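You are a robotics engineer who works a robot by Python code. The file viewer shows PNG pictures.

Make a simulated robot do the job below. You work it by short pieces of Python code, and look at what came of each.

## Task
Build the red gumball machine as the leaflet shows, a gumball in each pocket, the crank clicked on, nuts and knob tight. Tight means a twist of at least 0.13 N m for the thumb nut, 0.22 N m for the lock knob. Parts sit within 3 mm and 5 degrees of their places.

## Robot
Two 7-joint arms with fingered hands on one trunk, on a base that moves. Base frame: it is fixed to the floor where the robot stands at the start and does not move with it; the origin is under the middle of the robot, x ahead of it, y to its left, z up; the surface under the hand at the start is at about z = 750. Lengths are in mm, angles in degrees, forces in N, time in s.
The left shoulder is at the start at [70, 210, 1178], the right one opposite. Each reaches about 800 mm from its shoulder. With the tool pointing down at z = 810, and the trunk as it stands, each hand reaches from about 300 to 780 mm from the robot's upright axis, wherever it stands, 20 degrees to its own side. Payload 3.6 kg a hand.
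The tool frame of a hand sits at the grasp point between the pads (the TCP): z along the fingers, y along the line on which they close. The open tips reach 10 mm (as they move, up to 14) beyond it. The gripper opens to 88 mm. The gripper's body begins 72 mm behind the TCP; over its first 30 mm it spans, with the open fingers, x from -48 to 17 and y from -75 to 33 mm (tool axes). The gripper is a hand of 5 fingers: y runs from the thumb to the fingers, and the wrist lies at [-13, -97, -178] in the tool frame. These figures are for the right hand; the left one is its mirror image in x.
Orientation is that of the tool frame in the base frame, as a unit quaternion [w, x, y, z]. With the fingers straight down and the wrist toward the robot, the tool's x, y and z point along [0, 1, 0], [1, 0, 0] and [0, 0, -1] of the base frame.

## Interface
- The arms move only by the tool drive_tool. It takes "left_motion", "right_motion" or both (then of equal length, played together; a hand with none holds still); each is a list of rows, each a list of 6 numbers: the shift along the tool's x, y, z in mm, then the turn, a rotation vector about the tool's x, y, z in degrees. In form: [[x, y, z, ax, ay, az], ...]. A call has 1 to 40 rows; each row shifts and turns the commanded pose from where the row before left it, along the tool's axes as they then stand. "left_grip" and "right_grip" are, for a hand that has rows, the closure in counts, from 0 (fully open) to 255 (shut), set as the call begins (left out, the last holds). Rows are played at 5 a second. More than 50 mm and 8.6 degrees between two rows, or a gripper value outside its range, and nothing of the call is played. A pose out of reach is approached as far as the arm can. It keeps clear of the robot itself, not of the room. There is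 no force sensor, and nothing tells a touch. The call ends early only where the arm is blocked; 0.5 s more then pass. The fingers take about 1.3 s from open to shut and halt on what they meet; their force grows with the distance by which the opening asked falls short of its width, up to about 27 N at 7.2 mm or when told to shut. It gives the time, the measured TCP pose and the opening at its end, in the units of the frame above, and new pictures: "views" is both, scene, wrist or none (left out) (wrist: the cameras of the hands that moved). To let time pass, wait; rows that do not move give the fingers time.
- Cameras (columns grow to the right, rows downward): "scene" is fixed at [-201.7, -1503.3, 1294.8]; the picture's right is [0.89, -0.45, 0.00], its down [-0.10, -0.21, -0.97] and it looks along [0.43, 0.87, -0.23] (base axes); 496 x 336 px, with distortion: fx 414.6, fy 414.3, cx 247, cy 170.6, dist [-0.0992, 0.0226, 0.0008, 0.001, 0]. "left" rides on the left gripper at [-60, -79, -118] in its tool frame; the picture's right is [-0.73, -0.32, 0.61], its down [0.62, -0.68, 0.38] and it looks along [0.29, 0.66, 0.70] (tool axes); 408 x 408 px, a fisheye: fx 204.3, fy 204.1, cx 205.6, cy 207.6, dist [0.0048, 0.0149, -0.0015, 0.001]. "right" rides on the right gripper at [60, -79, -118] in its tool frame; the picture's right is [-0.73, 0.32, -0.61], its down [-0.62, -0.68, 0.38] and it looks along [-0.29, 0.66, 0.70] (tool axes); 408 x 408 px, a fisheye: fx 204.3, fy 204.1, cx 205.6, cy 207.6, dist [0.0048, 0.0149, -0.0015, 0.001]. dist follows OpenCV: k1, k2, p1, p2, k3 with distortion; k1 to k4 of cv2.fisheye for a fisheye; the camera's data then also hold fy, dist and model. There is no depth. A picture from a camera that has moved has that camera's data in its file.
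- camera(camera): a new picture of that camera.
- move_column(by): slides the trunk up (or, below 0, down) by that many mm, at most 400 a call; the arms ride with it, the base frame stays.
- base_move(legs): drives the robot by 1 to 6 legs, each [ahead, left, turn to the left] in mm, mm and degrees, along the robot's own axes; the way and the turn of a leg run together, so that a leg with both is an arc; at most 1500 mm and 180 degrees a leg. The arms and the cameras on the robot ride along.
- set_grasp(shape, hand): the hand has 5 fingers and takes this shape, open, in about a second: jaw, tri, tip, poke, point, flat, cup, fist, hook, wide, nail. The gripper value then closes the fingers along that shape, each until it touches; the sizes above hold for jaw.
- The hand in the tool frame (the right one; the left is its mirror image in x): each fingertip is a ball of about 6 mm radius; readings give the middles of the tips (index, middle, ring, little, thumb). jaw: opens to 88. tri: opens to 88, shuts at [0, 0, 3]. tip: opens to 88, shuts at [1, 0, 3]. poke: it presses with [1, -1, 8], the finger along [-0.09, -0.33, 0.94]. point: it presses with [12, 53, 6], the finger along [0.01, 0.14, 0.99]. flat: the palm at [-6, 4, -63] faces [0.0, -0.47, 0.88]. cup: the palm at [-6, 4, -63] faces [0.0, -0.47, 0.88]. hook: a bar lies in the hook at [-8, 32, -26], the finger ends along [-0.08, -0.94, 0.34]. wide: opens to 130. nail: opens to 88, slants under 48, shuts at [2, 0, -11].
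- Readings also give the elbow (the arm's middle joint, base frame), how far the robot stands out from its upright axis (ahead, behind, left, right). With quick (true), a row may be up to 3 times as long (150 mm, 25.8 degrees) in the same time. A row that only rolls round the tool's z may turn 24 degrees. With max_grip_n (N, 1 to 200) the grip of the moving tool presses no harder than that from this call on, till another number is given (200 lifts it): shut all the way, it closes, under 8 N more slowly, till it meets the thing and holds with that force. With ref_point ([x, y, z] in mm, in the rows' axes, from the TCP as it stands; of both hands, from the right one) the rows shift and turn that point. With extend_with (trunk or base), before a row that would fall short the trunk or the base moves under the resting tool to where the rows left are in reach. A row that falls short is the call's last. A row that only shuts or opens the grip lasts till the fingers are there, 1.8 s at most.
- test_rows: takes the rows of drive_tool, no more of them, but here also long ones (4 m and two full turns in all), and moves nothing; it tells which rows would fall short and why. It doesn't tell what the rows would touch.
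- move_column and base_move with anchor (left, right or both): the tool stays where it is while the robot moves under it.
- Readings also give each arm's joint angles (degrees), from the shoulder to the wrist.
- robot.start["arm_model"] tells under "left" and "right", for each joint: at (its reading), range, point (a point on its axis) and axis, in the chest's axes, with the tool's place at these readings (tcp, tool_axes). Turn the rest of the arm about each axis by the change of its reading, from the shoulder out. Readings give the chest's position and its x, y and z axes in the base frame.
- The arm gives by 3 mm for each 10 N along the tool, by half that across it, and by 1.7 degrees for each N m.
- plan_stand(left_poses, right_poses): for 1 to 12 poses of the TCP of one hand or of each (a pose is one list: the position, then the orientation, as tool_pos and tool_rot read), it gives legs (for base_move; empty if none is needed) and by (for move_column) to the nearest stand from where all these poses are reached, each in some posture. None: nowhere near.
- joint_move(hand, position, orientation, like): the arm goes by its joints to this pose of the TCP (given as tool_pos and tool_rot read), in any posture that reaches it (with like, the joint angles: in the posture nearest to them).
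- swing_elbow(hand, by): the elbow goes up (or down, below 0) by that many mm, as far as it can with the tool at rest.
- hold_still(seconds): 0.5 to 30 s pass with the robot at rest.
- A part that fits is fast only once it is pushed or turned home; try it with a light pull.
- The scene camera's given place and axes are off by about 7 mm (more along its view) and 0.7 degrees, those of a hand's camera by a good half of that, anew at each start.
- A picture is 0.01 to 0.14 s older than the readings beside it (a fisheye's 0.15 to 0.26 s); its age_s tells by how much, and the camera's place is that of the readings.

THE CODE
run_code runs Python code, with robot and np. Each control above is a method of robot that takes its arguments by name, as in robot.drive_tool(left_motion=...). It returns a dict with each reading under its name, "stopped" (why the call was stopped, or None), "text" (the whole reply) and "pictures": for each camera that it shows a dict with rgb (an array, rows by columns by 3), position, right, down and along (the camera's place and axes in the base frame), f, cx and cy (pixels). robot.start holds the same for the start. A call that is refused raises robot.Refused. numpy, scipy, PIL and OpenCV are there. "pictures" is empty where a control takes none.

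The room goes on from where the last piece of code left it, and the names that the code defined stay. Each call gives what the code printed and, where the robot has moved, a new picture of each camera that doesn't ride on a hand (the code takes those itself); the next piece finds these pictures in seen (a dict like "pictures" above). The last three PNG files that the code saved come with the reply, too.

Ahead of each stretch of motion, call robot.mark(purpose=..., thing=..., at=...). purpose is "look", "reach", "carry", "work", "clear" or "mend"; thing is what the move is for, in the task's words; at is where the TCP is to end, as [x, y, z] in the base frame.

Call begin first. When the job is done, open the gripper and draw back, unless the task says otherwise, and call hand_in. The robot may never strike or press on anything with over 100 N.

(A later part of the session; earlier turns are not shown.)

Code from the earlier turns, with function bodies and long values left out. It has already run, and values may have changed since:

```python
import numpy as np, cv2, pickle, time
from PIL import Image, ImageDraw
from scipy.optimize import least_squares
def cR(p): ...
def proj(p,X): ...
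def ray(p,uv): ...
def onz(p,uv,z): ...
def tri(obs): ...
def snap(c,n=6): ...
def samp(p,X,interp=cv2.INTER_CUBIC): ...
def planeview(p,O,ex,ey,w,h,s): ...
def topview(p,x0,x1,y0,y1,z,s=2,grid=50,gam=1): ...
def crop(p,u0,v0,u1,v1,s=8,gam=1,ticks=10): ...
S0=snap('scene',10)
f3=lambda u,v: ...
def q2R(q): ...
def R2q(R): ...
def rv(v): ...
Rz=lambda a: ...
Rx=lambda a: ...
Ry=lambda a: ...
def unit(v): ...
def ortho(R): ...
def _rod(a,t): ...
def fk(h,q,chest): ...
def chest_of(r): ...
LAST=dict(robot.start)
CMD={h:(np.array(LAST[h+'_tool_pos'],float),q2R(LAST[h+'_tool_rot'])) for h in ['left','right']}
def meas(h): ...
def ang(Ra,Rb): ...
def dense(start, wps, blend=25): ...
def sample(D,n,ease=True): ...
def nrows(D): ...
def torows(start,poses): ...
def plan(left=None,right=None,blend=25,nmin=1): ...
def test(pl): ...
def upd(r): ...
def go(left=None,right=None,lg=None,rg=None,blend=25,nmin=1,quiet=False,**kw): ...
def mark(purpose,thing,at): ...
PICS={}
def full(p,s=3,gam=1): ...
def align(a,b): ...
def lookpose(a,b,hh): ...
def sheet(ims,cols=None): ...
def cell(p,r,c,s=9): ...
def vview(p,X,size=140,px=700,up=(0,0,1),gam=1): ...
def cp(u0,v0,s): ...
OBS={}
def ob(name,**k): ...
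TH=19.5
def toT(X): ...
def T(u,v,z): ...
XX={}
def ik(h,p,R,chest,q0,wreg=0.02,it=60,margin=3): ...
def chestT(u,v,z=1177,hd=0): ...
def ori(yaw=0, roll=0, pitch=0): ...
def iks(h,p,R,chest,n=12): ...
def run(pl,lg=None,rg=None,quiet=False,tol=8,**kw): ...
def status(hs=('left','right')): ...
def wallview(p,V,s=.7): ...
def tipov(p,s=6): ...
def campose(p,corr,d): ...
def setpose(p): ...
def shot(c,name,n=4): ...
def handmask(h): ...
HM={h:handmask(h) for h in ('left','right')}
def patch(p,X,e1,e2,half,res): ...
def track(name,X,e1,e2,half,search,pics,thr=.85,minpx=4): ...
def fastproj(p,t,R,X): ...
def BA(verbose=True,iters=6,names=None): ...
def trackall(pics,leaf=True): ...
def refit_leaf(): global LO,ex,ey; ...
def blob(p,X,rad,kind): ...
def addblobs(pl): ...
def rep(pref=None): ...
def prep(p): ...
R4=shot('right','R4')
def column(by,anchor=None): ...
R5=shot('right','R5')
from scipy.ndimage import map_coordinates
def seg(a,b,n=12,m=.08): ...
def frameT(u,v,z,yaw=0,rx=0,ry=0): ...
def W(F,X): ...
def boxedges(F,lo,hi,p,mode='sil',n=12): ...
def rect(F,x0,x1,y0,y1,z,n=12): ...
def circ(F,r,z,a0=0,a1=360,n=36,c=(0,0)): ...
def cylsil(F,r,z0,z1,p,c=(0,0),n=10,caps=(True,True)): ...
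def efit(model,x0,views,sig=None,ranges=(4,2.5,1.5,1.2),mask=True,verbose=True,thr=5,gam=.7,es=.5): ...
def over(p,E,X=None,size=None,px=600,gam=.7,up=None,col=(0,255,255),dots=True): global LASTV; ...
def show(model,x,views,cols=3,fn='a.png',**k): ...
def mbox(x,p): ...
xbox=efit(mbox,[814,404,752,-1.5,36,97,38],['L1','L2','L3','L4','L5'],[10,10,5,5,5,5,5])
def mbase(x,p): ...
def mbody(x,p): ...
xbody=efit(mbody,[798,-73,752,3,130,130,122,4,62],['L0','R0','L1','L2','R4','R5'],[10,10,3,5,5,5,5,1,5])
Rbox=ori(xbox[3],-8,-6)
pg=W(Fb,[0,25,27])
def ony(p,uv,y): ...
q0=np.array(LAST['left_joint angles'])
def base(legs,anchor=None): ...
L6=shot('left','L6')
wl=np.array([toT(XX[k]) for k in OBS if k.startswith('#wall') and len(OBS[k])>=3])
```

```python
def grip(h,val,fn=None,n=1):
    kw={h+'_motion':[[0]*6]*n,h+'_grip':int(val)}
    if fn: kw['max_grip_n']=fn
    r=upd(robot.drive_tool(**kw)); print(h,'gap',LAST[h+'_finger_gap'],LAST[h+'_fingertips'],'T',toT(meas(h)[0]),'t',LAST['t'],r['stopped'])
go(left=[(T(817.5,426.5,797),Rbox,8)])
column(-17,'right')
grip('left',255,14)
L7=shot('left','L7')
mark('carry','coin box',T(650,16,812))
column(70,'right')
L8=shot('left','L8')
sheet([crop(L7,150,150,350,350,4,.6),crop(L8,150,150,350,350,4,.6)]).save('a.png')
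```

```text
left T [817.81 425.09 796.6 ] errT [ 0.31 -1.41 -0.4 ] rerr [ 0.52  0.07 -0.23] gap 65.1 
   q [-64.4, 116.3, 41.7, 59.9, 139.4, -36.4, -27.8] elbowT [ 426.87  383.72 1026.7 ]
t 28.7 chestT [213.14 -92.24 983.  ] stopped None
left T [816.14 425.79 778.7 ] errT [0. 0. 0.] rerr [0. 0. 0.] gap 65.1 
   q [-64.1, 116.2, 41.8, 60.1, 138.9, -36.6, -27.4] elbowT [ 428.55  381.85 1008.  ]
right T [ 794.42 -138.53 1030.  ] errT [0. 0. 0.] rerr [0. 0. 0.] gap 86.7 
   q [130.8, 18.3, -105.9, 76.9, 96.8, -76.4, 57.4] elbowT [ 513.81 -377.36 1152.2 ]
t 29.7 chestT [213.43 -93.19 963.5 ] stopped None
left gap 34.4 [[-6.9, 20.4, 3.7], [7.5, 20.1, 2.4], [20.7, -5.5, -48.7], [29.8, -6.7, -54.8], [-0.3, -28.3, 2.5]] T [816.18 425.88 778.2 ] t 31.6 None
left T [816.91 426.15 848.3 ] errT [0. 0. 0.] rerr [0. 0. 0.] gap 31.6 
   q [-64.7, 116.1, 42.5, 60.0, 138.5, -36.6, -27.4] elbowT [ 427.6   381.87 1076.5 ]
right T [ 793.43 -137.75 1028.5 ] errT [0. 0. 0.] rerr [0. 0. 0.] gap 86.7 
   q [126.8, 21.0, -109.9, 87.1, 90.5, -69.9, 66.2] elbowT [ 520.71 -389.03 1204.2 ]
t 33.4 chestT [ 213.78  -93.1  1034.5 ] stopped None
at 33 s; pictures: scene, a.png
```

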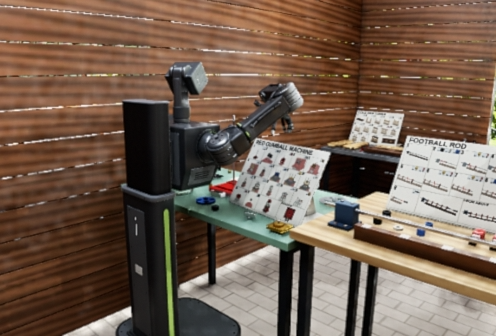

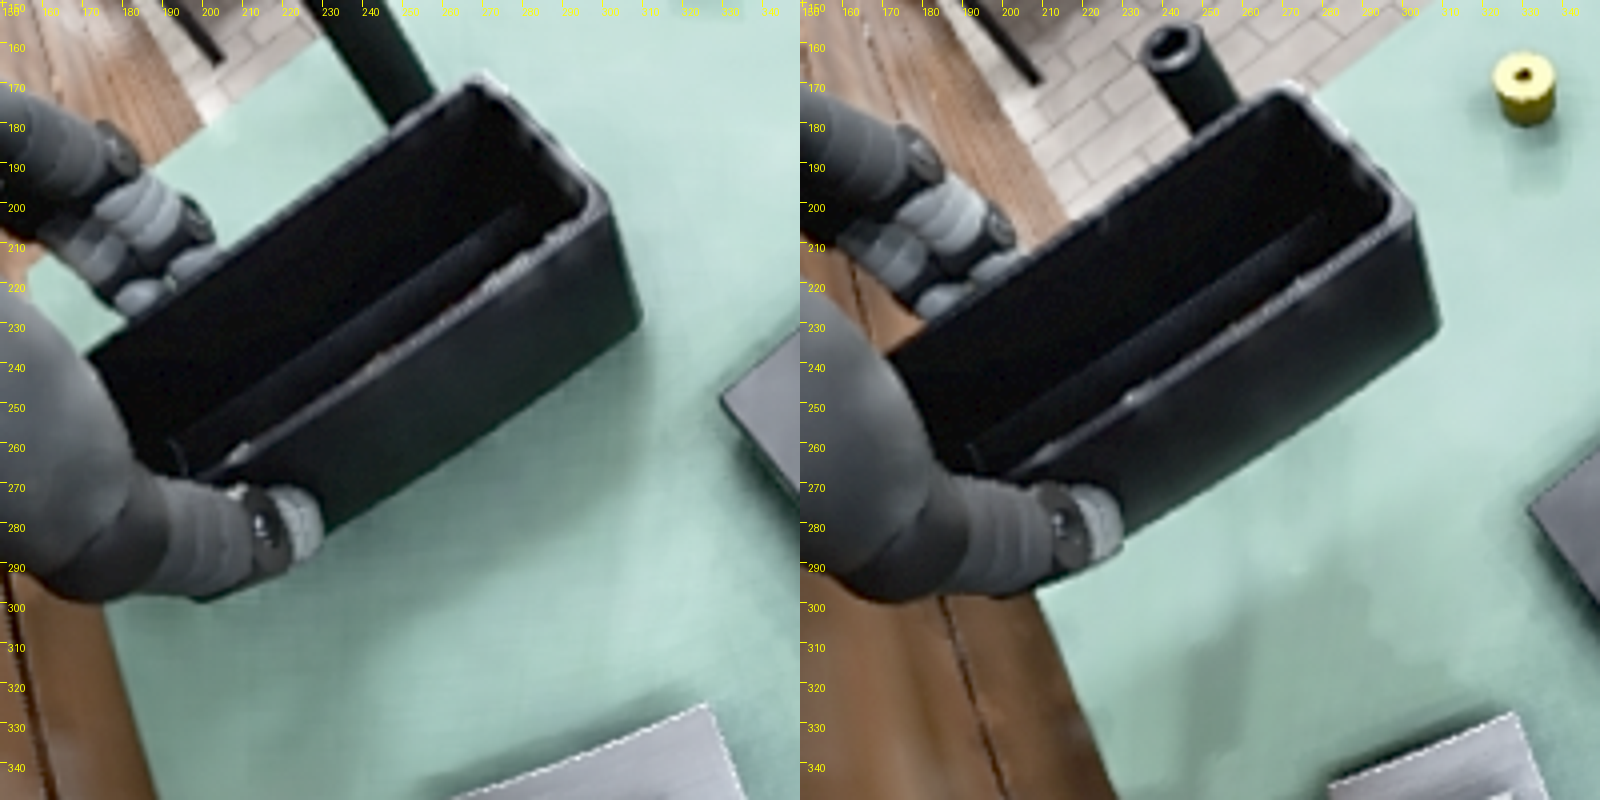

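```python
column(150,'right'); print(LAST['left_fingertips'])
ch=chest_of(LAST)
def jpath(h,qa,qb,ch,n=12):
    out=[]
    for t in np.linspace(0,1,n):
        p,R,pts,_=fk(h,np.array(qa)*(1-t)+np.array(qb)*t,ch); out.append(np.r_[toT(p),toT(pts[5]),toT(pts[3]),ang(R,Rbox)])
    return np.array(out)
for tg in [(680,330,1020),(660,280,1020),(640,280,1020),(660,220,1020)]:
    sols=iks('left',T(*tg),Rbox,ch,30); print(tg)
    for q,e in sorted(sols,key=lambda s:s[0][1]):
        if q[5]<0 and 60<q[1]<120: print('  ',np.round(q),np.round(toT(e)))
```

```text
left T [817.8  424.78 997.6 ] errT [0. 0. 0.] rerr [0. 0. 0.] gap 31.6 
   q [-65.3, 115.8, 43.2, 60.1, 138.0, -36.5, -27.2] elbowT [ 427.99  384.49 1227.5 ]
right T [ 793.5  -137.25 1028.3 ] errT [0. 0. 0.] rerr [0. 0. 0.] gap 86.7 
   q [115.3, 20.9, -119.1, 96.6, 72.7, -59.0, 83.5] elbowT [ 554.3  -392.12 1298.1 ]
t 36.3 chestT [ 213.79  -92.79 1186.2 ] stopped None
[[-7.0, 20.0, 3.0], [7.3, 20.3, 3.7], [21.4, -4.1, -54.7], [31.1, -5.5, -58.2], [-0.3, -28.3, 2.5]]
(680, 330, 1020)
   [ -3.  64.  23. 112.  71. -73.  12.] [ 302.  397. 1063.]
   [ -5.  66.  24. 112.  72. -71.  12.] [ 298.  401. 1071.]
   [-13.  72.  26. 112.  76. -64.  14.] [ 289.  412. 1101.]
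   [-13.  72.  26. 112.  76. -64.  14.] [ 289.  412. 1101.]
   [-14.  73.  27. 112.  76. -63.  15.] [ 288.  413. 1105.]
   [-18.  75.  29. 112.  78. -61.  15.] [ 286.  415. 1115.]
   [-20.  76.  30. 112.  78. -60.  15.] [ 285.  417. 1120.]
   [-26.  78.  34. 112.  79. -57.  16.] [ 283.  419. 1132.]
   [-54.  83.  57. 112.  83. -50.  17.] [ 280.  423. 1165.]
   [-62.  83.  64. 112.  84. -49.  18.] [ 279.  423. 1170.]
   [ 29. 101. -37. 112.  91. -36.  18.] [ 283.  420. 1234.]
(660, 280, 1020)
   [-12.  68.  26. 123.  69. -70.  24.] [ 286.  404. 1079.]
   [-12.  68.  26. 123.  69. -69.  24.] [ 286.  405. 1079.]
   [-18.  72.  29. 123.  71. -65.  26.] [ 281.  412. 1102.]
   [-19.  72.  29. 123.  71. -65.  26.] [ 281.  412. 1102.]
   [-26.  76.  34. 123.  72. -61.  27.] [ 277.  417. 1122.]
   [-38.  79.  43. 123.  73. -57.  29.] [ 275.  420. 1142.]
   [-44.  80.  48. 123.  74. -55.  29.] [ 274.  422. 1150.]
   [-45.  80.  49. 123.  74. -55.  29.] [ 274.  422. 1151.]
   [-47.  80.  50. 123.  74. -54.  29.] [ 274.  422. 1153.]
   [-53.  81.  56. 123.  74. -53.  30.] [ 273.  423. 1159.]
   [-62.  82.  64. 123.  75. -52.  30.] [ 273.  423. 1167.]
   [ 113.   98. -112.  123.   75.  -51.   31.] [ 273.  423. 1170.]
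   [ 60.  98. -63. 123.  77. -44.  33.] [ 273.  423. 1206.]
   [ 32. 102. -39. 123.  79. -37.  35.] [ 277.  419. 1239.]
   [ 31. 103. -38. 123.  79. -37.  35.] [ 277.  419. 1240.]
(640, 280, 1020)
   [-19.  65.  34. 127.  69. -71.  23.] [ 269.  401. 1072.]
   [-23.  68.  36. 127.  70. -68.  24.] [ 264.  407. 1086.]
   [-37.  73.  45. 127.  73. -61.  27.] [ 257.  415. 1119.]
   [-49.  76.  54. 127.  74. -57.  28.] [ 255.  419. 1140.]
   [-62.  78.  66. 127.  75. -53.  29.] [ 253.  421. 1158.]
   [-63.  78.  66. 127.  75. -53.  30.] [ 253.  421. 1158.]
   [ 89. 101. -89. 127.  76. -47.  31.] [ 252.  422. 1187.]
   [ 101.  101. -100.  127.   76.  -50.   31.] [ 252.  422. 1175.]
   [ 104.  101. -103.  127.   76.  -50.   30.] [ 252.  422. 1172.]
   [ 117.  102. -114.  127.   75.  -53.   29.] [ 253.  421. 1158.]
   [ 59. 102. -64. 127.  78. -41.  33.] [ 254.  421. 1218.]
   [ 130.  104. -125.  127.   74.  -57.   28.] [ 254.  419. 1141.]
   [ 131.  104. -126.  127.   74.  -57.   28.] [ 255.  419. 1139.]
   [ 46. 104. -53. 127.  78. -37.  35.] [ 256.  419. 1237.]
(660, 220, 1020)
   [  4.  62.  11. 131.  60. -78.  33.] [ 320.  390. 1051.]
   [  1.  68.  10. 131.  61. -73.  36.] [ 313.  402. 1076.]
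   [  1.  69.  10. 131.  62. -72.  37.] [ 313.  403. 1079.]
   [-39.  88.  40. 131.  65. -54.  47.] [ 303.  423. 1176.]
   [-47.  88.  47. 131.  65. -53.  47.] [ 303.  423. 1178.]
   [-63.  88.  63. 131.  65. -53.  48.] [ 303.  423. 1182.]
   [ 91.  92. -91. 131.  66. -52.  48.] [ 303.  423. 1186.]
   [ 59.  92. -60. 131.  66. -51.  48.] [ 303.  423. 1191.]
   [ 56.  92. -57. 131.  66. -51.  49.] [ 303.  423. 1191.]
   [ 48.  92. -49. 131.  66. -51.  49.] [ 303.  423. 1193.]
   [ 131.   92. -130.  131.   65.  -53.   47.] [ 303.  423. 1179.]
   [  6. 100. -12. 131.  66. -43.  53.] [ 306.  419. 1234.]
at 36 s; pictures: scene
```

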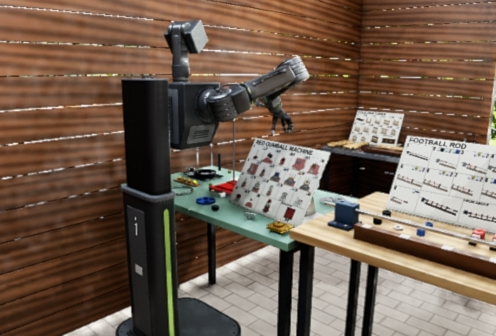

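```python
qa=np.array(LAST['left_joint angles'])
qb,e,pts=ik('left',T(700,170,1020),Rbox,ch,[35,70,-30,120,65,-65,40]); print(qb,e,toT(pts[3]))
print(np.round(jpath('left',qa,qb,ch)))
qm,e,pts=ik('left',T(740,330,1010),Rbox,ch,qa); print(qm,e)
print(np.round(jpath('left',qm,qb,ch)))
```

```text
[ 39.72  70.93 -33.54 126.88  56.95 -69.19  49.09] 0.10464712669334912 [ 374.61  400.24 1112.77]
[[ 815.  425. 1001.  702.  465. 1164.  429.  383. 1230.    1.]
 [ 782.  436. 1008.  678.  472. 1178.  403.  394. 1240.    4.]
 [ 749.  440. 1007.  655.  475. 1183.  377.  404. 1242.    8.]
 [ 720.  438. 1000.  634.  471. 1181.  353.  411. 1236.   11.]
 [ 697.  426.  990.  619.  461. 1174.  334.  417. 1225.   14.]
 [ 681.  407.  978.  608.  443. 1164.  320.  421. 1209.   16.]
 [ 673.  380.  969.  603.  418. 1155.  312.  422. 1190.   17.]
 [ 672.  346.  964.  601.  385. 1150.  312.  422. 1169.   17.]
 [ 677.  306.  965.  602.  347. 1150.  318.  419. 1150.   15.]
 [ 685.  263.  975.  601.  303. 1156.  332.  415. 1132.   11.]
 [ 693.  217.  993.  597.  258. 1167.  351.  409. 1120.    6.]
 [ 700.  170. 1020.  587.  212. 1183.  375.  400. 1113.    0.]]
[-26.77 105.69  12.5   99.8   98.82 -29.44  15.65] 0.2568999635185996
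[[ 740.  330. 1010.  627.  372. 1173.  348.  409. 1253.    0.]
 [ 725.  331. 1005.  615.  372. 1172.  334.  414. 1242.    2.]
 [ 712.  328. 1000.  606.  369. 1168.  324.  418. 1229.    4.]
 [ 701.  321.  995.  599.  362. 1165.  316.  421. 1215.    6.]
 [ 694.  310.  990.  594.  352. 1161.  312.  422. 1199.    7.]
 [ 690.  296.  987.  591.  339. 1159.  311.  422. 1183.    7.]
 [ 688.  279.  985.  590.  323. 1157.  314.  422. 1167.    7.]
 [ 688.  260.  986.  590.  305. 1158.  321.  420. 1152.    7.]
 [ 690.  239.  990.  590.  284. 1161.  330.  416. 1139.    6.]
 [ 693.  216.  997.  590.  261. 1166.  343.  412. 1128.    5.]
 [ 696.  193. 1007.  589.  237. 1174.  358.  407. 1119.    3.]
 [ 700.  170. 1020.  587.  212. 1183.  375.  400. 1113.    0.]]
at 36 s; pictures: none, as the robot has not moved
```

```python
def jmove(h,p,R,like):
    r=upd(robot.joint_move(hand=h,position=[float(x) for x in p],orientation=R2q(R),like=[float(x) for x in like])); CMD[h]=(np.array(p,float),R); status([h])
    if r['stopped']: print(r['text']); CMD[h]=meas(h)
go(left=[(T(740,330,1040),Rbox,30)])
qb,e,pts=ik('left',T(700,170,1040),Rbox,chest_of(LAST),[40,68,-35,120,60,-65,45]); print(qb)
J=jpath('left',LAST['left_joint angles'],qb,chest_of(LAST)); print(np.round(J[:,:3]).T)
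if J[:,2].min()>1000 and J[:,4].max()<420:
    jmove('left',T(700,170,1040),Rbox,qb)
    L9=shot('left','L9'); full(L9,3,.7).save('a.png')
```

```text
left T [ 739.49  331.25 1042.6 ] errT [-0.51  1.25  2.6 ] rerr [ 0.16 -0.43 -0.12] gap 31.6 
   q [-19.0, 105.4, 10.9, 100.5, 100.5, -35.0, 14.8] elbowT [ 336.22  410.51 1255.6 ]
t 37.9 chestT [ 213.67  -92.53 1182.6 ] stopped None
[ 47.17  72.03 -37.28 126.73  60.67 -70.91  49.41]
[[ 738.  723.  711.  702.  696.  692.  690.  691.  692.  695.  697.  700.]
 [ 330.  331.  327.  319.  308.  294.  277.  258.  237.  215.  193.  170.]
 [1044. 1037. 1030. 1023. 1018. 1013. 1011. 1011. 1014. 1020. 1029. 1040.]]
left T [ 699.8   169.74 1039.9 ] errT [-0.2  -0.26 -0.1 ] rerr [0.02 0.19 0.09] gap 32.9 
   q [45.7, 71.8, -35.8, 127.3, 60.3, -71.5, 49.7] elbowT [ 379.99  403.82 1124.9 ]
t 40.9 chestT [ 214.75  -93.66 1186.2 ] stopped None
at 41 s; pictures: scene, a.png
```

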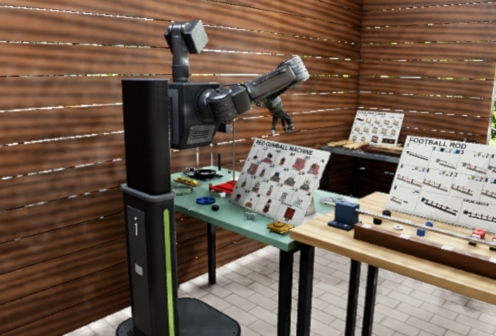

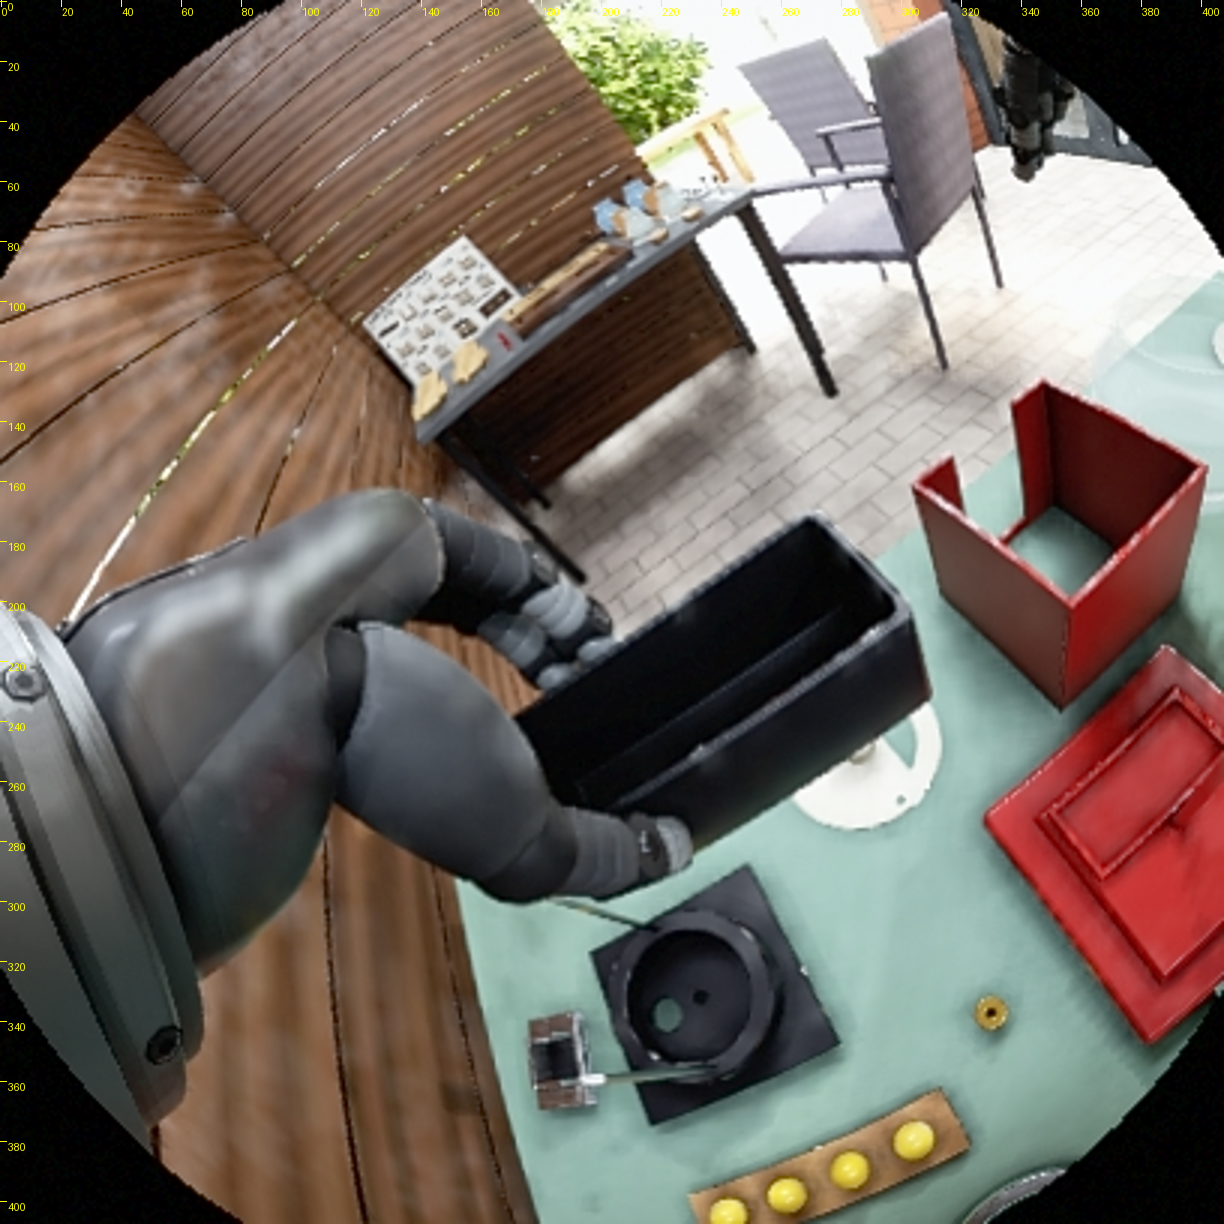

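```python
Rpl=ori(1.3,-8,-6)
go(left=[(T(668,115,880),Rpl)])
L10=shot('left','L10')
def tv(p,u0,u1,v0,v1,z,s=4,gam=.7,grid=10,F=None):
    p=PICS[p] if isinstance(p,str) else p
    F=F or frameT(0,0,0)
    a=planeview(p,W(F,[u1,v1,z]),-F[1][:,1],-F[1][:,0],v1-v0,u1-u0,s); im=Image.fromarray((255*(a/255.)**gam).astype(np.uint8)); d=ImageDraw.Draw(im)
    us=range(int(np.ceil(u0/grid))*grid,int(u1)+1,grid); vs=range(int(np.ceil(v0/grid))*grid,int(v1)+1,grid)
    for u in us:
        for v in vs: d.point(((v1-v)*s,(u1-u)*s),fill=(0,255,255)); d.point(((v1-v)*s+1,(u1-u)*s),fill=(0,0,255))
        d.text((1,(u1-u)*s-5),str(u),fill=(255,255,0))
    for v in vs: d.text(((v1-v)*s-6,1),str(v),fill=(255,255,0))
    d.text((30,14),p['name']+' z=%g'%z,fill=(255,255,255))
    return im
full(L10,3,.7).save('a.png')
sheet([tv(k,530,710,-100,85,783,4) for k in ['L9','L10','R4','R1']],2).save('b.png')
```

```text
left T [668.14 115.39 879.7 ] errT [ 0.14  0.39 -0.3 ] rerr [-0.04  0.04  0.05] gap 32.9 
   q [25.0, 62.0, -47.1, 130.2, 23.7, -65.5, 68.1] elbowT [ 367.21  376.1  1048.6 ]
t 42.6 chestT [ 214.5   -93.78 1186.2 ] stopped None
at 43 s; pictures: scene, a.png, b.png
```

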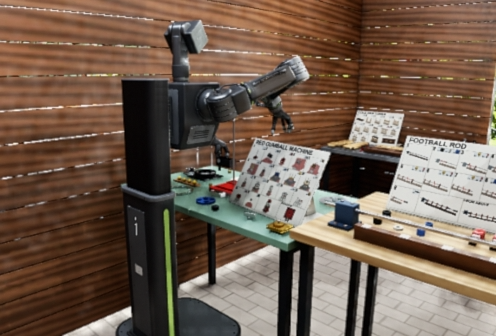

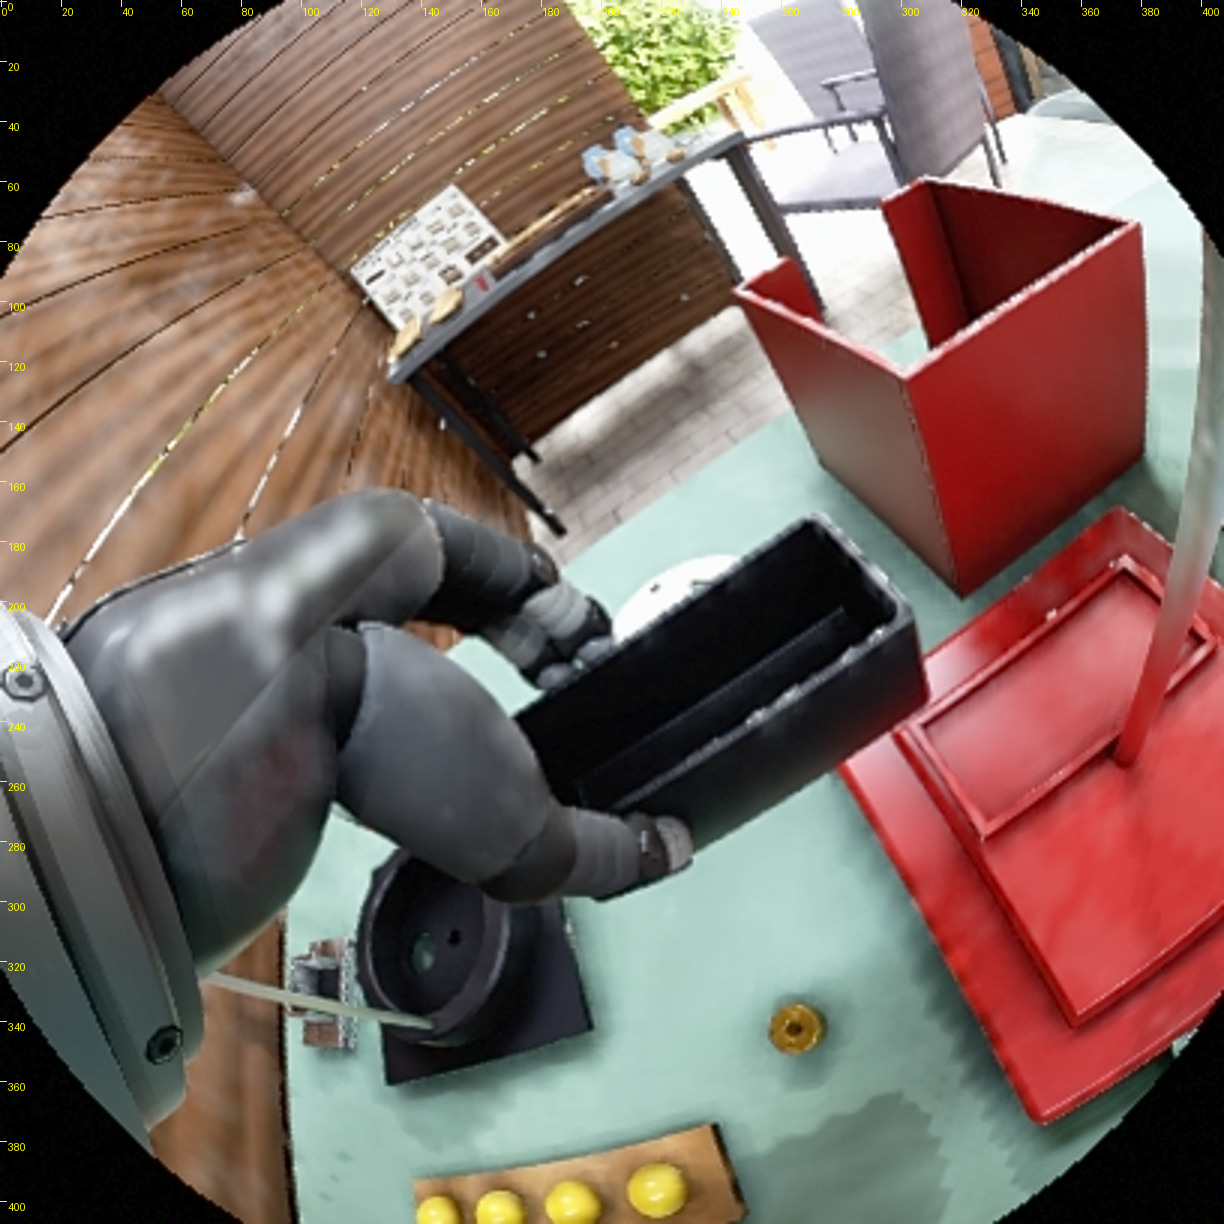

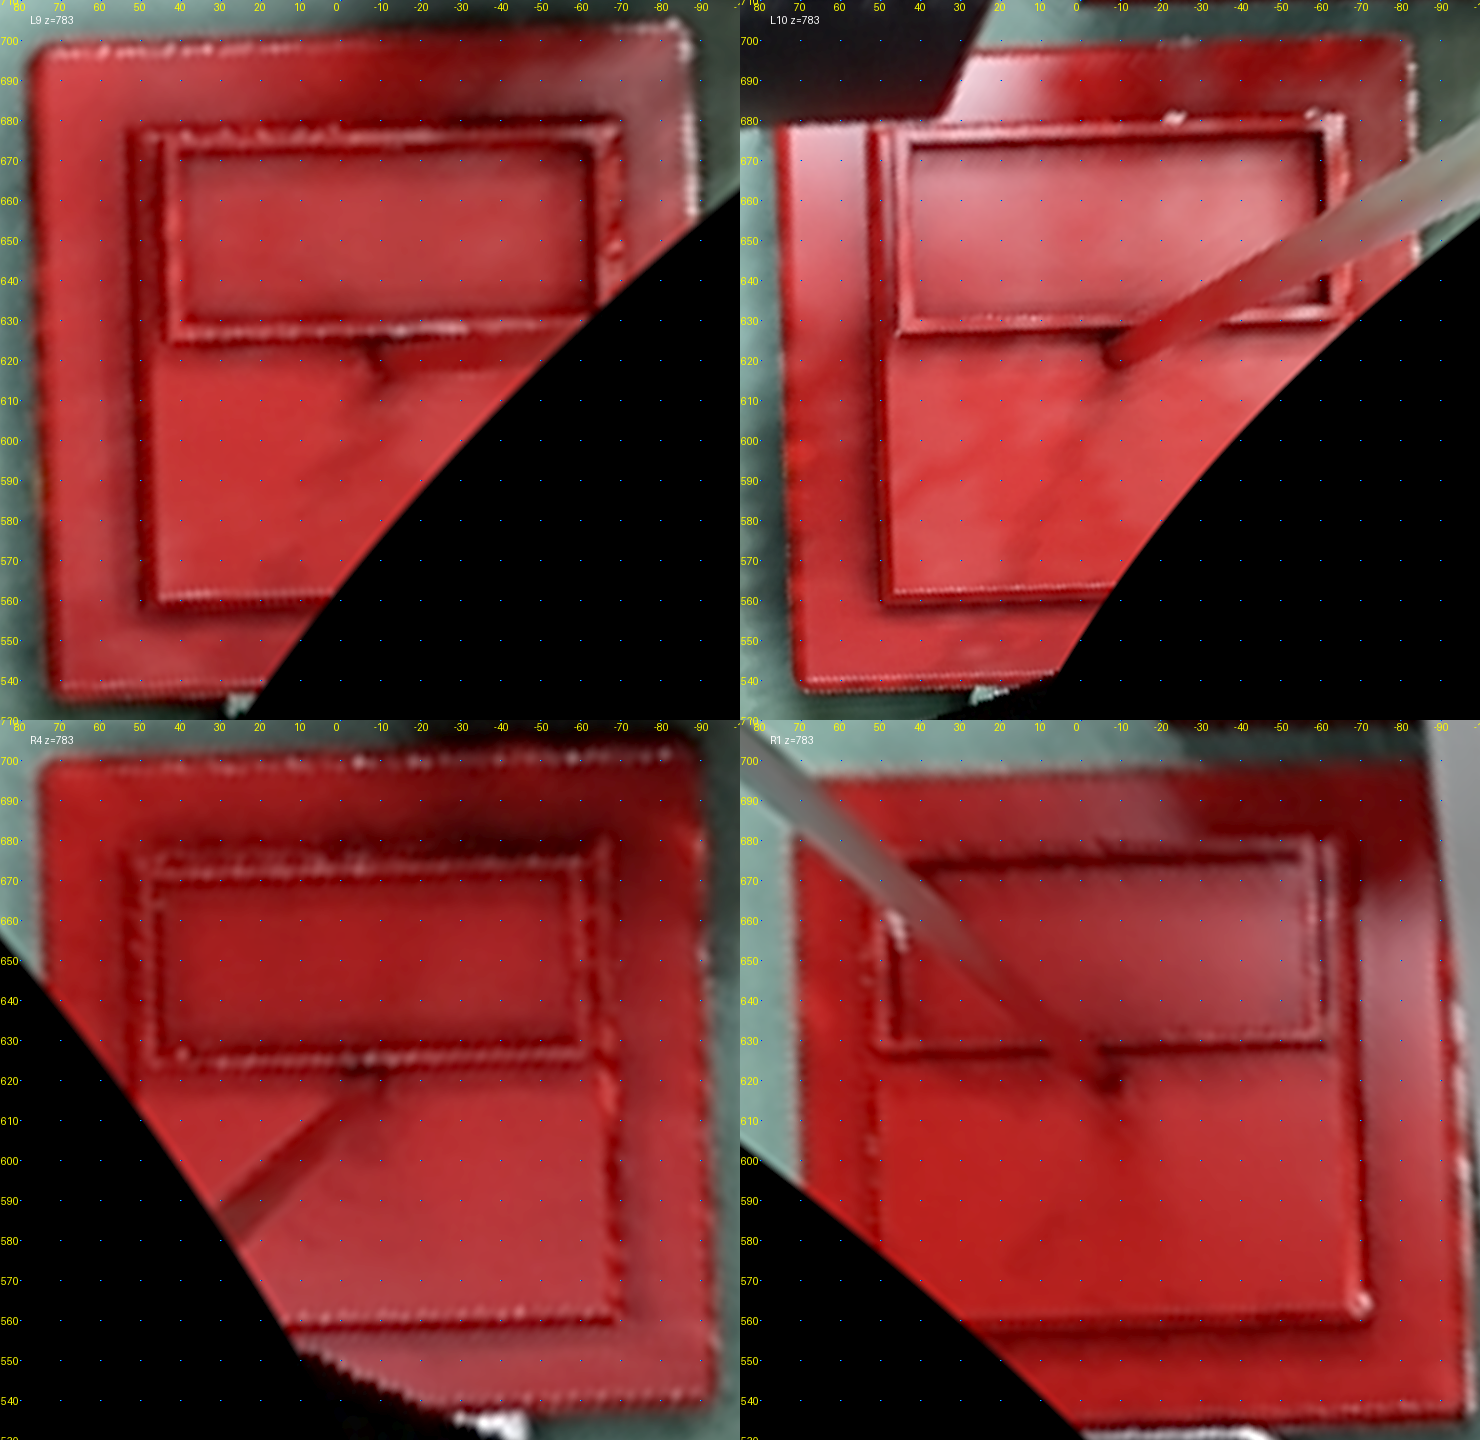

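```python
def setmask(p,polys,s=3):
    m=np.zeros(p['rgb'].shape[:2],np.uint8)
    for q in polys: cv2.fillPoly(m,[np.round(np.array(q)/s).astype(np.int32)],1)
    p['mask']=m
def comp(A,B): return A[0]+A[1]@B[0],A[1]@B[1]
def inv(A): return -A[1].T@A[0],A[1].T
def F6(x): return frameT(x[0],x[1],x[2],x[3],x[4],x[5])
def toX(F):
    R=Rz(TH).T@F[1]; z=R[:,2]; ax=np.cross([0,0,1],z); s=np.linalg.norm(ax); t=ax/(s+1e-12)*np.degrees(np.arctan2(s,z[2])); Q=rv(t).T@R
    return np.r_[toT(F[0]),np.degrees(np.arctan2(Q[1,0],Q[0,0])),t[0],t[1]]
def target(h,p,Fnow,Fgoal):
    # commanded pose that takes the held part from Fnow (as seen in picture p) to Fgoal
    D=comp(Fgoal,inv(Fnow)); return comp(D,p['cmd'])
addblobs(['L9']); pics=[k for k in PICS if k not in('S1','R2')]
for n in ['L6','L7','L8']:
    uv=blob(PICS[n],XX['nut2h'],5.5,'dark')
    if uv is not None: OBS['nut2h'][n]=uv
OBS['nut1']['L10']=blob(L10,XX['nut1'],4.5,'dark')
for k in ('wh_hole','wh_h1'): OBS[k].pop('L9',None)
OBS['lidhole'].pop('L9',None)
for i in range(4):
    for n in ('L9','L10'):
        uv=blob(PICS[n],XX[f'ball{i}'],17,'yellow')
        if uv is not None: OBS[f'ball{i}'][n]=uv
trackall(pics); BA(1); rep('nut');rep('ball')
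hm=[[(0,400),(440,470),(625,620),(620,660),(540,710),(570,790),(700,805),(705,880),(600,910),(200,1000),(0,1200)]]
for n in ('L7','L8','L9','L10'): setmask(PICS[n],hm)
BOX=np.array([39.5,97.5,38])
def mbox6(x,p): return boxedges(F6(x),[-BOX[0]/2,-BOX[1]/2,0],[BOX[0]/2,BOX[1]/2,BOX[2]],p,'sil',20)
Fb0=frameT(816.5,403.4,752.4,-2.8)
x7=efit(mbox6,toX(Fb0)+[-3,0,0,0,0,0],['L7'],[5,3,.5,3,.5,.5],ranges=(6,4,2,1.2))
G=comp(inv(L7['toolb']),F6(x7))
x10=efit(mbox6,toX(comp(L10['toolb'],G)),['L10'],[2,2,2,2,3,3],ranges=(6,4,2,1.2))
sheet([over('L7',mbox6(x7,L7)),over('L10',mbox6(x10,L10))]).save('a.png')
```

```text
left [ 0.17  2.14  6.82 -0.08  0.03  0.01] +- [0.7  0.81 0.88 0.1  0.09 0.07]
right [ 0.32 -2.94 -2.76 -0.15  0.14  0.16] +- [0.63 0.8  0.89 0.08 0.1  0.07]
scene [ 2.48 -0.49  3.28 -0.05 -0.5  -1.21] +- [6.85 6.94 6.82 0.16 0.15 0.33]
lf2 16 med 0.06 [-1.07 -0.07 -0.57 -0.04  0.01  0.01]
nut2 [861.04 271.12 761.24] {'R0': 0.3, 'L0': 0.3}
nut1 [601.95 133.59 764.47] {'L0': 0.5, 'R0': 0.6, 'L1': 0.1, 'L2': 0.1, 'L3': 0.3, 'L9': 0.4, 'L10': 0.6}
nut2h [865.52 273.76 763.2 ] {'L3': 0.1, 'L4': 0.2, 'L5': 0.3, 'L6': 0.0, 'L7': 0.0, 'L8': 0.1}
ball0 [556.36 321.88 776.21] {'L0': 0.1, 'L1': 0.1, 'L2': 0.4, 'L3': 0.2}
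ball1 [556.92 282.4  773.83] {'L0': 0.1, 'L1': 0.2, 'L2': 0.3, 'L3': 0.1}
ball2 [558.95 242.66 768.2 ] {'L0': 0.4, 'L1': 0.2, 'L2': 0.3, 'L3': 0.2, 'L9': 0.2}
ball3 [558.37 202.22 771.3 ] {'L0': 0.6, 'L1': 0.2, 'L2': 0.4, 'L3': 0.3, 'L9': 0.6}
x [811.61 405.52 752.24  -1.12  -0.66  -0.36] 
 sd [0.25 0.19 0.31 0.4  0.35 0.47] 
 {'L7': (65, 0.28)}
x [665.57  95.55 852.36   2.51  -0.08  -4.73] 
 sd [0.29 0.24 0.53 0.36 0.42 0.9 ] 
 {'L10': (64, 0.2)}
at 43 s; pictures: a.png
```

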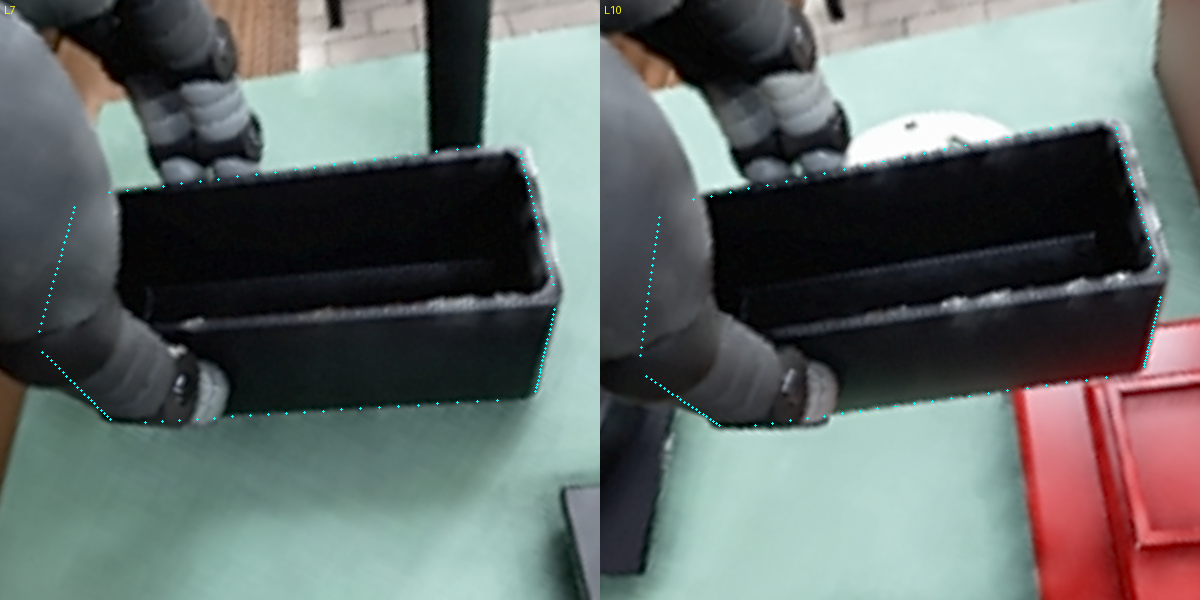

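```python
import inspect
CH={'mode':'rgb'}
def chanimg(p,gam=.7):
    a=255*(p['rgb']/255.)**gam; m=CH['mode']
    if callable(m): return m(p['rgb'].astype(float))
    if m=='rgb': return a
    b=p['rgb'].astype(float)
    if m=='chroma': return np.stack([b[...,0]-b[...,1],(b[...,0]+b[...,1])/2-b[...,2],0*b[...,0]],-1)*1.5
    if m=='red': return np.stack([np.clip(b[...,0]-b[...,1],-50,45)*1.5,0*b[...,0],0*b[...,0]],-1)
def efit(model,x0,views,sig=None,ranges=(4,2.5,1.5,1.2),mask=True,verbose=True,thr=5,gam=.7,es=.5,chan='rgb'):
    CH['mode']=chan
    x=np.array(x0,float); x0=x.copy(); sig=np.array(sig if sig is not None else [20]*len(x),float); views=[PICS[v] if isinstance(v,str) else v for v in views]
    imgs=[chanimg(p,gam) for p in views]
    for rg in ranges:
        data=[]
        for p,img in zip(views,imgs):
            E=model(x,p)
            if not E: continue
            UV=[proj(p,e) for e in E]; tg=np.vstack([np.gradient(u,axis=0) for u in UV]); uv=np.vstack(UV); nn=np.stack([-tg[:,1],tg[:,0]],1); nn/=np.linalg.norm(nn,axis=1)[:,None]+1e-9
            dens=np.clip(np.linalg.norm(tg,axis=1)/1.5,.05,1)**.5
            s=np.arange(-rg-.75,rg+.76,.25); Q=uv[:,None]+s[None,:,None]*nn[:,None]; tt=np.stack([nn[:,1],-nn[:,0]],1)[:,None]
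            prof=sum(np.stack([map_coordinates(img[...,ch],[(Q+k*tt)[...,1],(Q+k*tt)[...,0]],order=1,mode='nearest') for ch in range(img.shape[2])],-1) for k in (-.7,0,.7))/3
            g=np.linalg.norm(prof[:,4:]-prof[:,:-4],axis=2); sg=s[2:-2]
            ismax=np.zeros_like(g,bool); ismax[:,1:-1]=(g[:,1:-1]>=g[:,2:])&(g[:,1:-1]>=g[:,:-2])
            sc=g*ismax*np.exp(-.5*(sg/(rg*.9))**2); k=sc.argmax(1); I=np.arange(len(k)); off=np.zeros(len(k))
            for i in I:
                a,b=max(k[i]-3,0),min(k[i]+4,len(sg)); w=np.clip(g[i,a:b]-.6*g[i,k[i]],0,None); off[i]=(w*sg[a:b]).sum()/(w.sum()+1e-9)
            H,Wd=img.shape[:2]; ok=(sc[I,k]>thr)&(uv[:,0]>3)&(uv[:,1]>3)&(uv[:,0]<Wd-4)&(uv[:,1]<H-4)
            iu=np.clip(uv,0,[Wd-1,H-1]).astype(int)
            if p['cam']!='scene':
                ok&=np.hypot(uv[:,0]-205.6,uv[:,1]-207.6)<238
                if mask and 'mask' not in p: ok&=HM[p['cam']][iu[:,1],iu[:,0]]==0
            if 'mask' in p: ok&=p['mask'][iu[:,1],iu[:,0]]==0
            data.append((p,uv+off[:,None]*nn,nn,ok,np.clip(g[I,k]/30,.3,1),dens))
        def res(x,split=False):
            out=[]
            for p,tgt,nn,ok,w,dn in data:
                E=model(x,p); uv=proj(p,np.vstack(E))
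                out.append((((uv-tgt)*nn).sum(1)*w)[ok]/es if len(uv)==len(tgt) else np.full(ok.sum(),3.))
            return out if split else np.concatenate(out)
        dn=np.concatenate([d[5][d[3]] for d in data])
        def f(x):
            r=res(x); return np.r_[dn*np.sign(r)*np.sqrt(np.log1p(r*r)),(x-x0)/sig]
        sol=least_squares(f,x,x_scale=np.minimum(sig,1),max_nfev=25); x=sol.x
    if verbose:
        sd=np.sqrt(np.diag(np.linalg.inv(sol.jac.T@sol.jac))); print('x',x,'\n sd',sd,'\n',{d[0]['name']:(len(r),round(float(np.median(np.abs(r))*es),2)) for d,r in zip(data,res(x,True)) if len(r)})
    return x
xbox=efit(mbox,xbox,['L2','L4','L5','L6'],[10,10,5,5,5,5,5],chan='chroma')
BOX=xbox[4:7]
x7=efit(mbox6,np.r_[xbox[:4]+[-3,0,0,0],0,0],['L7'],[5,3,.5,3,.5,.5],ranges=(6,4,2,1.2),chan='chroma')
G=comp(inv(L7['toolb']),F6(x7))
x10=efit(mbox6,toX(comp(L10['toolb'],G)),['L10'],[2,2,2,2,3,3],ranges=(6,4,2,1.2),chan='chroma')
def mbase(x,p):
    F=frameT(x[0],x[1],x[2],x[3]); a=x[4]/2
    return boxedges(F,[-a,-a,0],[a,a,x[5]],p,'sil',20)
xbase=efit(mbase,[620,-8,752,1.6,167,24],['L0','R0','L1','R1','R4','R5','L2','L9','L10'],[10,10,3,5,5,5],chan='red')
xbody=efit(mbody,xbody,['L0','R0','L1','L2','R4','R5','L9','L10'],[10,10,3,5,5,5,5,1,5],chan='red')
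sheet([over('L7',mbox6(x7,L7)),over('L10',mbox6(x10,L10)),over('L10',mbase(xbase,L10)),over('R4',mbase(xbase,R4)),over('L10',mbody(xbody,L10)),over('R5',mbody(xbody,R5))],3).save('a.png')
```

```text
x [819.23 404.53 746.67  -2.51  38.44  98.95  41.14] 
 sd [0.54 0.23 1.62 0.47 0.73 0.59 1.56] 
 {'L2': (69, 0.26), 'L4': (71, 0.1), 'L5': (42, 0.12), 'L6': (37, 0.18)}
x [814.54 404.53 746.86  -1.57   0.16   0.22] 
 sd [0.45 0.28 0.44 0.68 0.43 0.48] 
 {'L7': (64, 0.2)}
x [665.86  97.38 850.28   4.45   5.71  -0.7 ] 
 sd [0.5  0.38 0.89 0.62 0.8  1.2 ] 
 {'L10': (63, 0.22)}
x [620.25  -8.76 762.11   1.49 170.15  12.79] 
 sd [0.12 0.08 0.53 0.08 0.17 0.63] 
 {'L0': (95, 0.49), 'R0': (89, 0.43), 'L1': (63, 0.5), 'R1': (60, 0.39), 'R4': (54, 0.43), 'R5': (40, 0.15), 'L2': (31, 0.28), 'L9': (49, 0.22), 'L10': (35, 0.21)}
x [794.45 -73.29 755.43   1.33 131.83 132.73 122.08   4.21  60.19] 
 sd [0.15 0.1  0.34 0.1  0.28 0.23 0.43 0.49 0.36] 
 {'L0': (80, 0.24), 'R0': (88, 0.41), 'L1': (78, 0.27), 'L2': (63, 0.17), 'R4': (94, 0.27), 'R5': (94, 0.19), 'L9': (94, 0.26), 'L10': (70, 0.19)}
at 43 s; pictures: a.png
```

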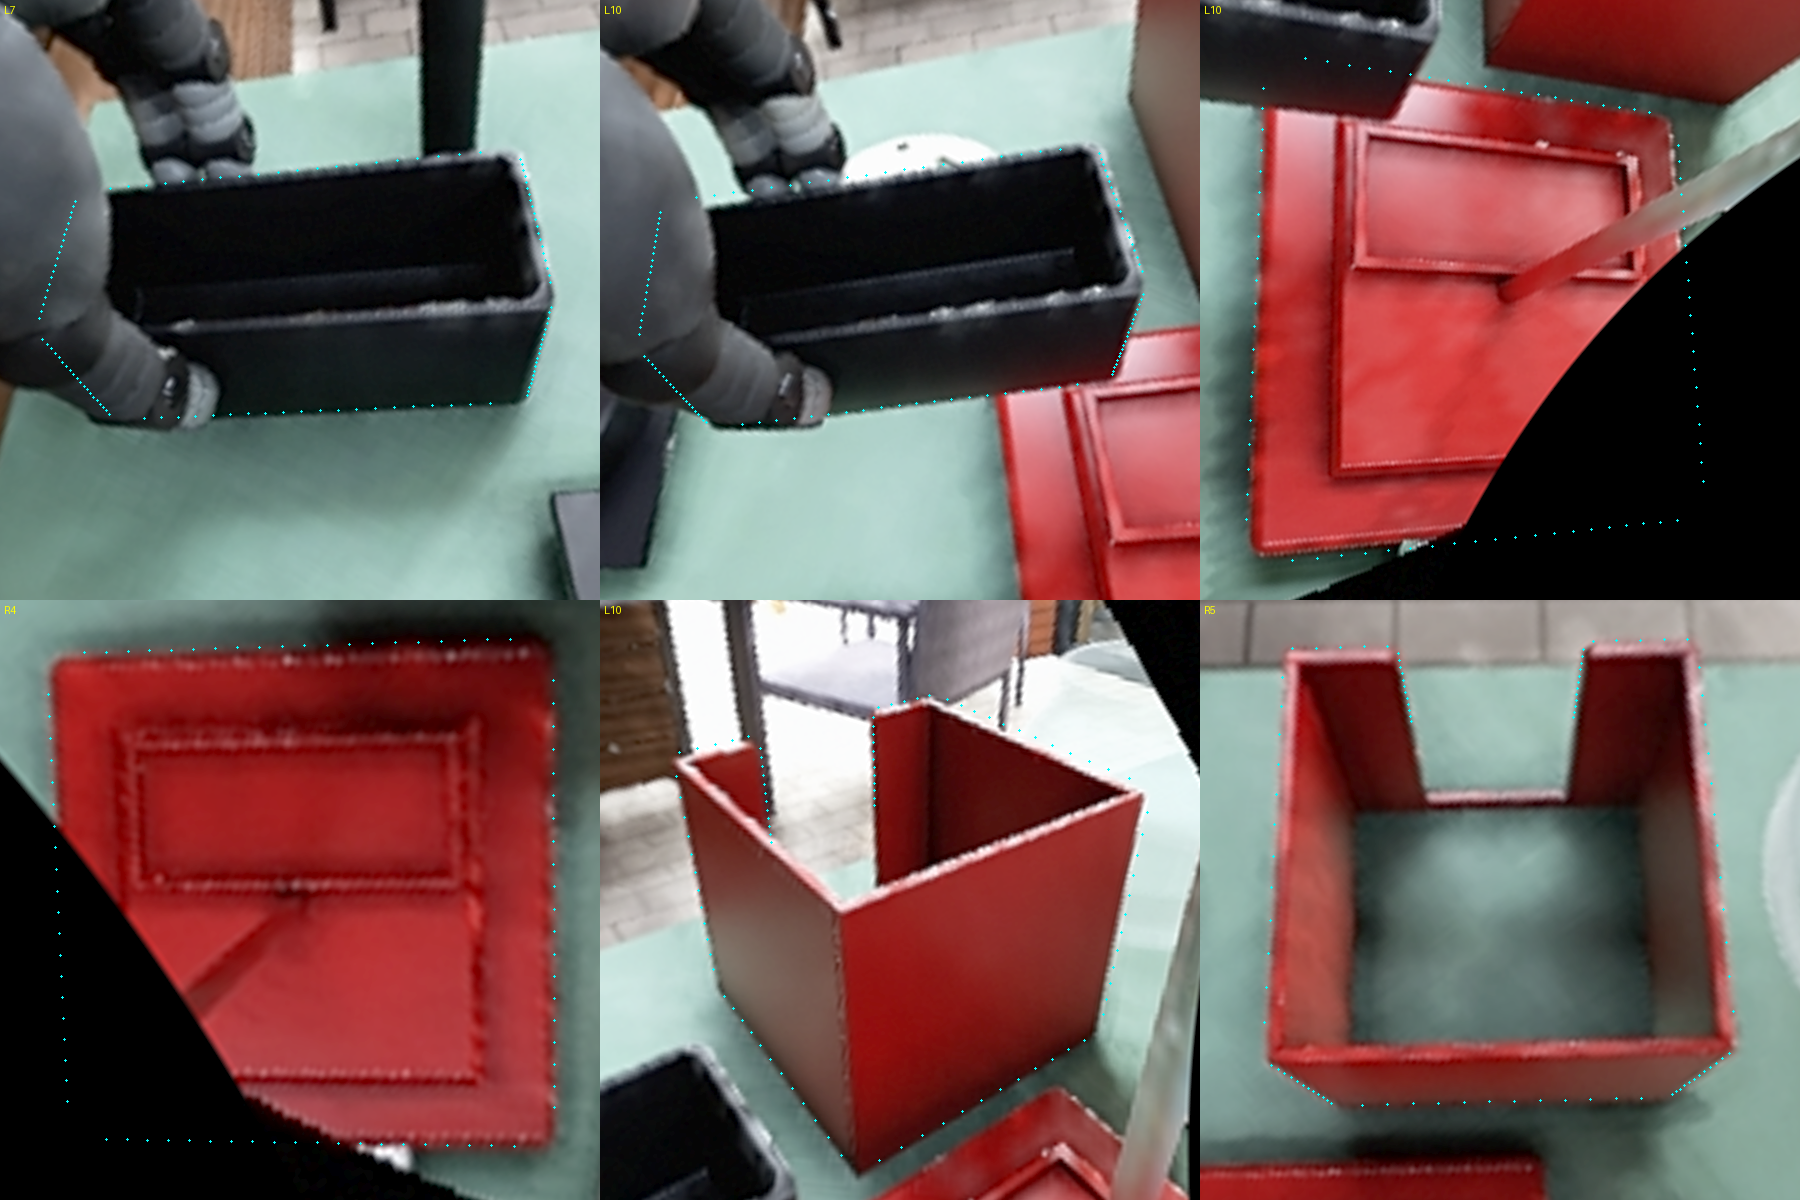

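```python
Fnow=F6([665.5,95.5,852.4,2.8,3.5,-1.5]); BOX=np.array([39.5,98,38.5])
t1=target('left',L10,Fnow,frameT(661,-8.5,815,1.6)); t2=target('left',L10,Fnow,frameT(653,-8.5,797,1.6)); print(toT(t1[0]),toT(t2[0]))
go(left=[t1+(25,),t2+(10,)])
L11=shot('left','L11');R11=shot('right','R11')
sheet([crop(L11,170,130,370,330,4,.6),crop(R11,0,220,100,320,8,.6)]).save('a.png')
```

```text
[664.65  12.57 841.28] [656.65  12.57 823.28]
left T [657.63  12.92 824.1 ] errT [0.99 0.34 0.82] rerr [-0.1   0.05 -0.  ] gap 32.6 
   q [24.0, 43.3, -55.9, 124.1, 10.0, -70.7, 71.5] elbowT [394.27 307.53 970.  ]
t 45.4 chestT [ 213.23  -94.07 1182.5 ] stopped None
at 45 s; pictures: scene, a.png
```

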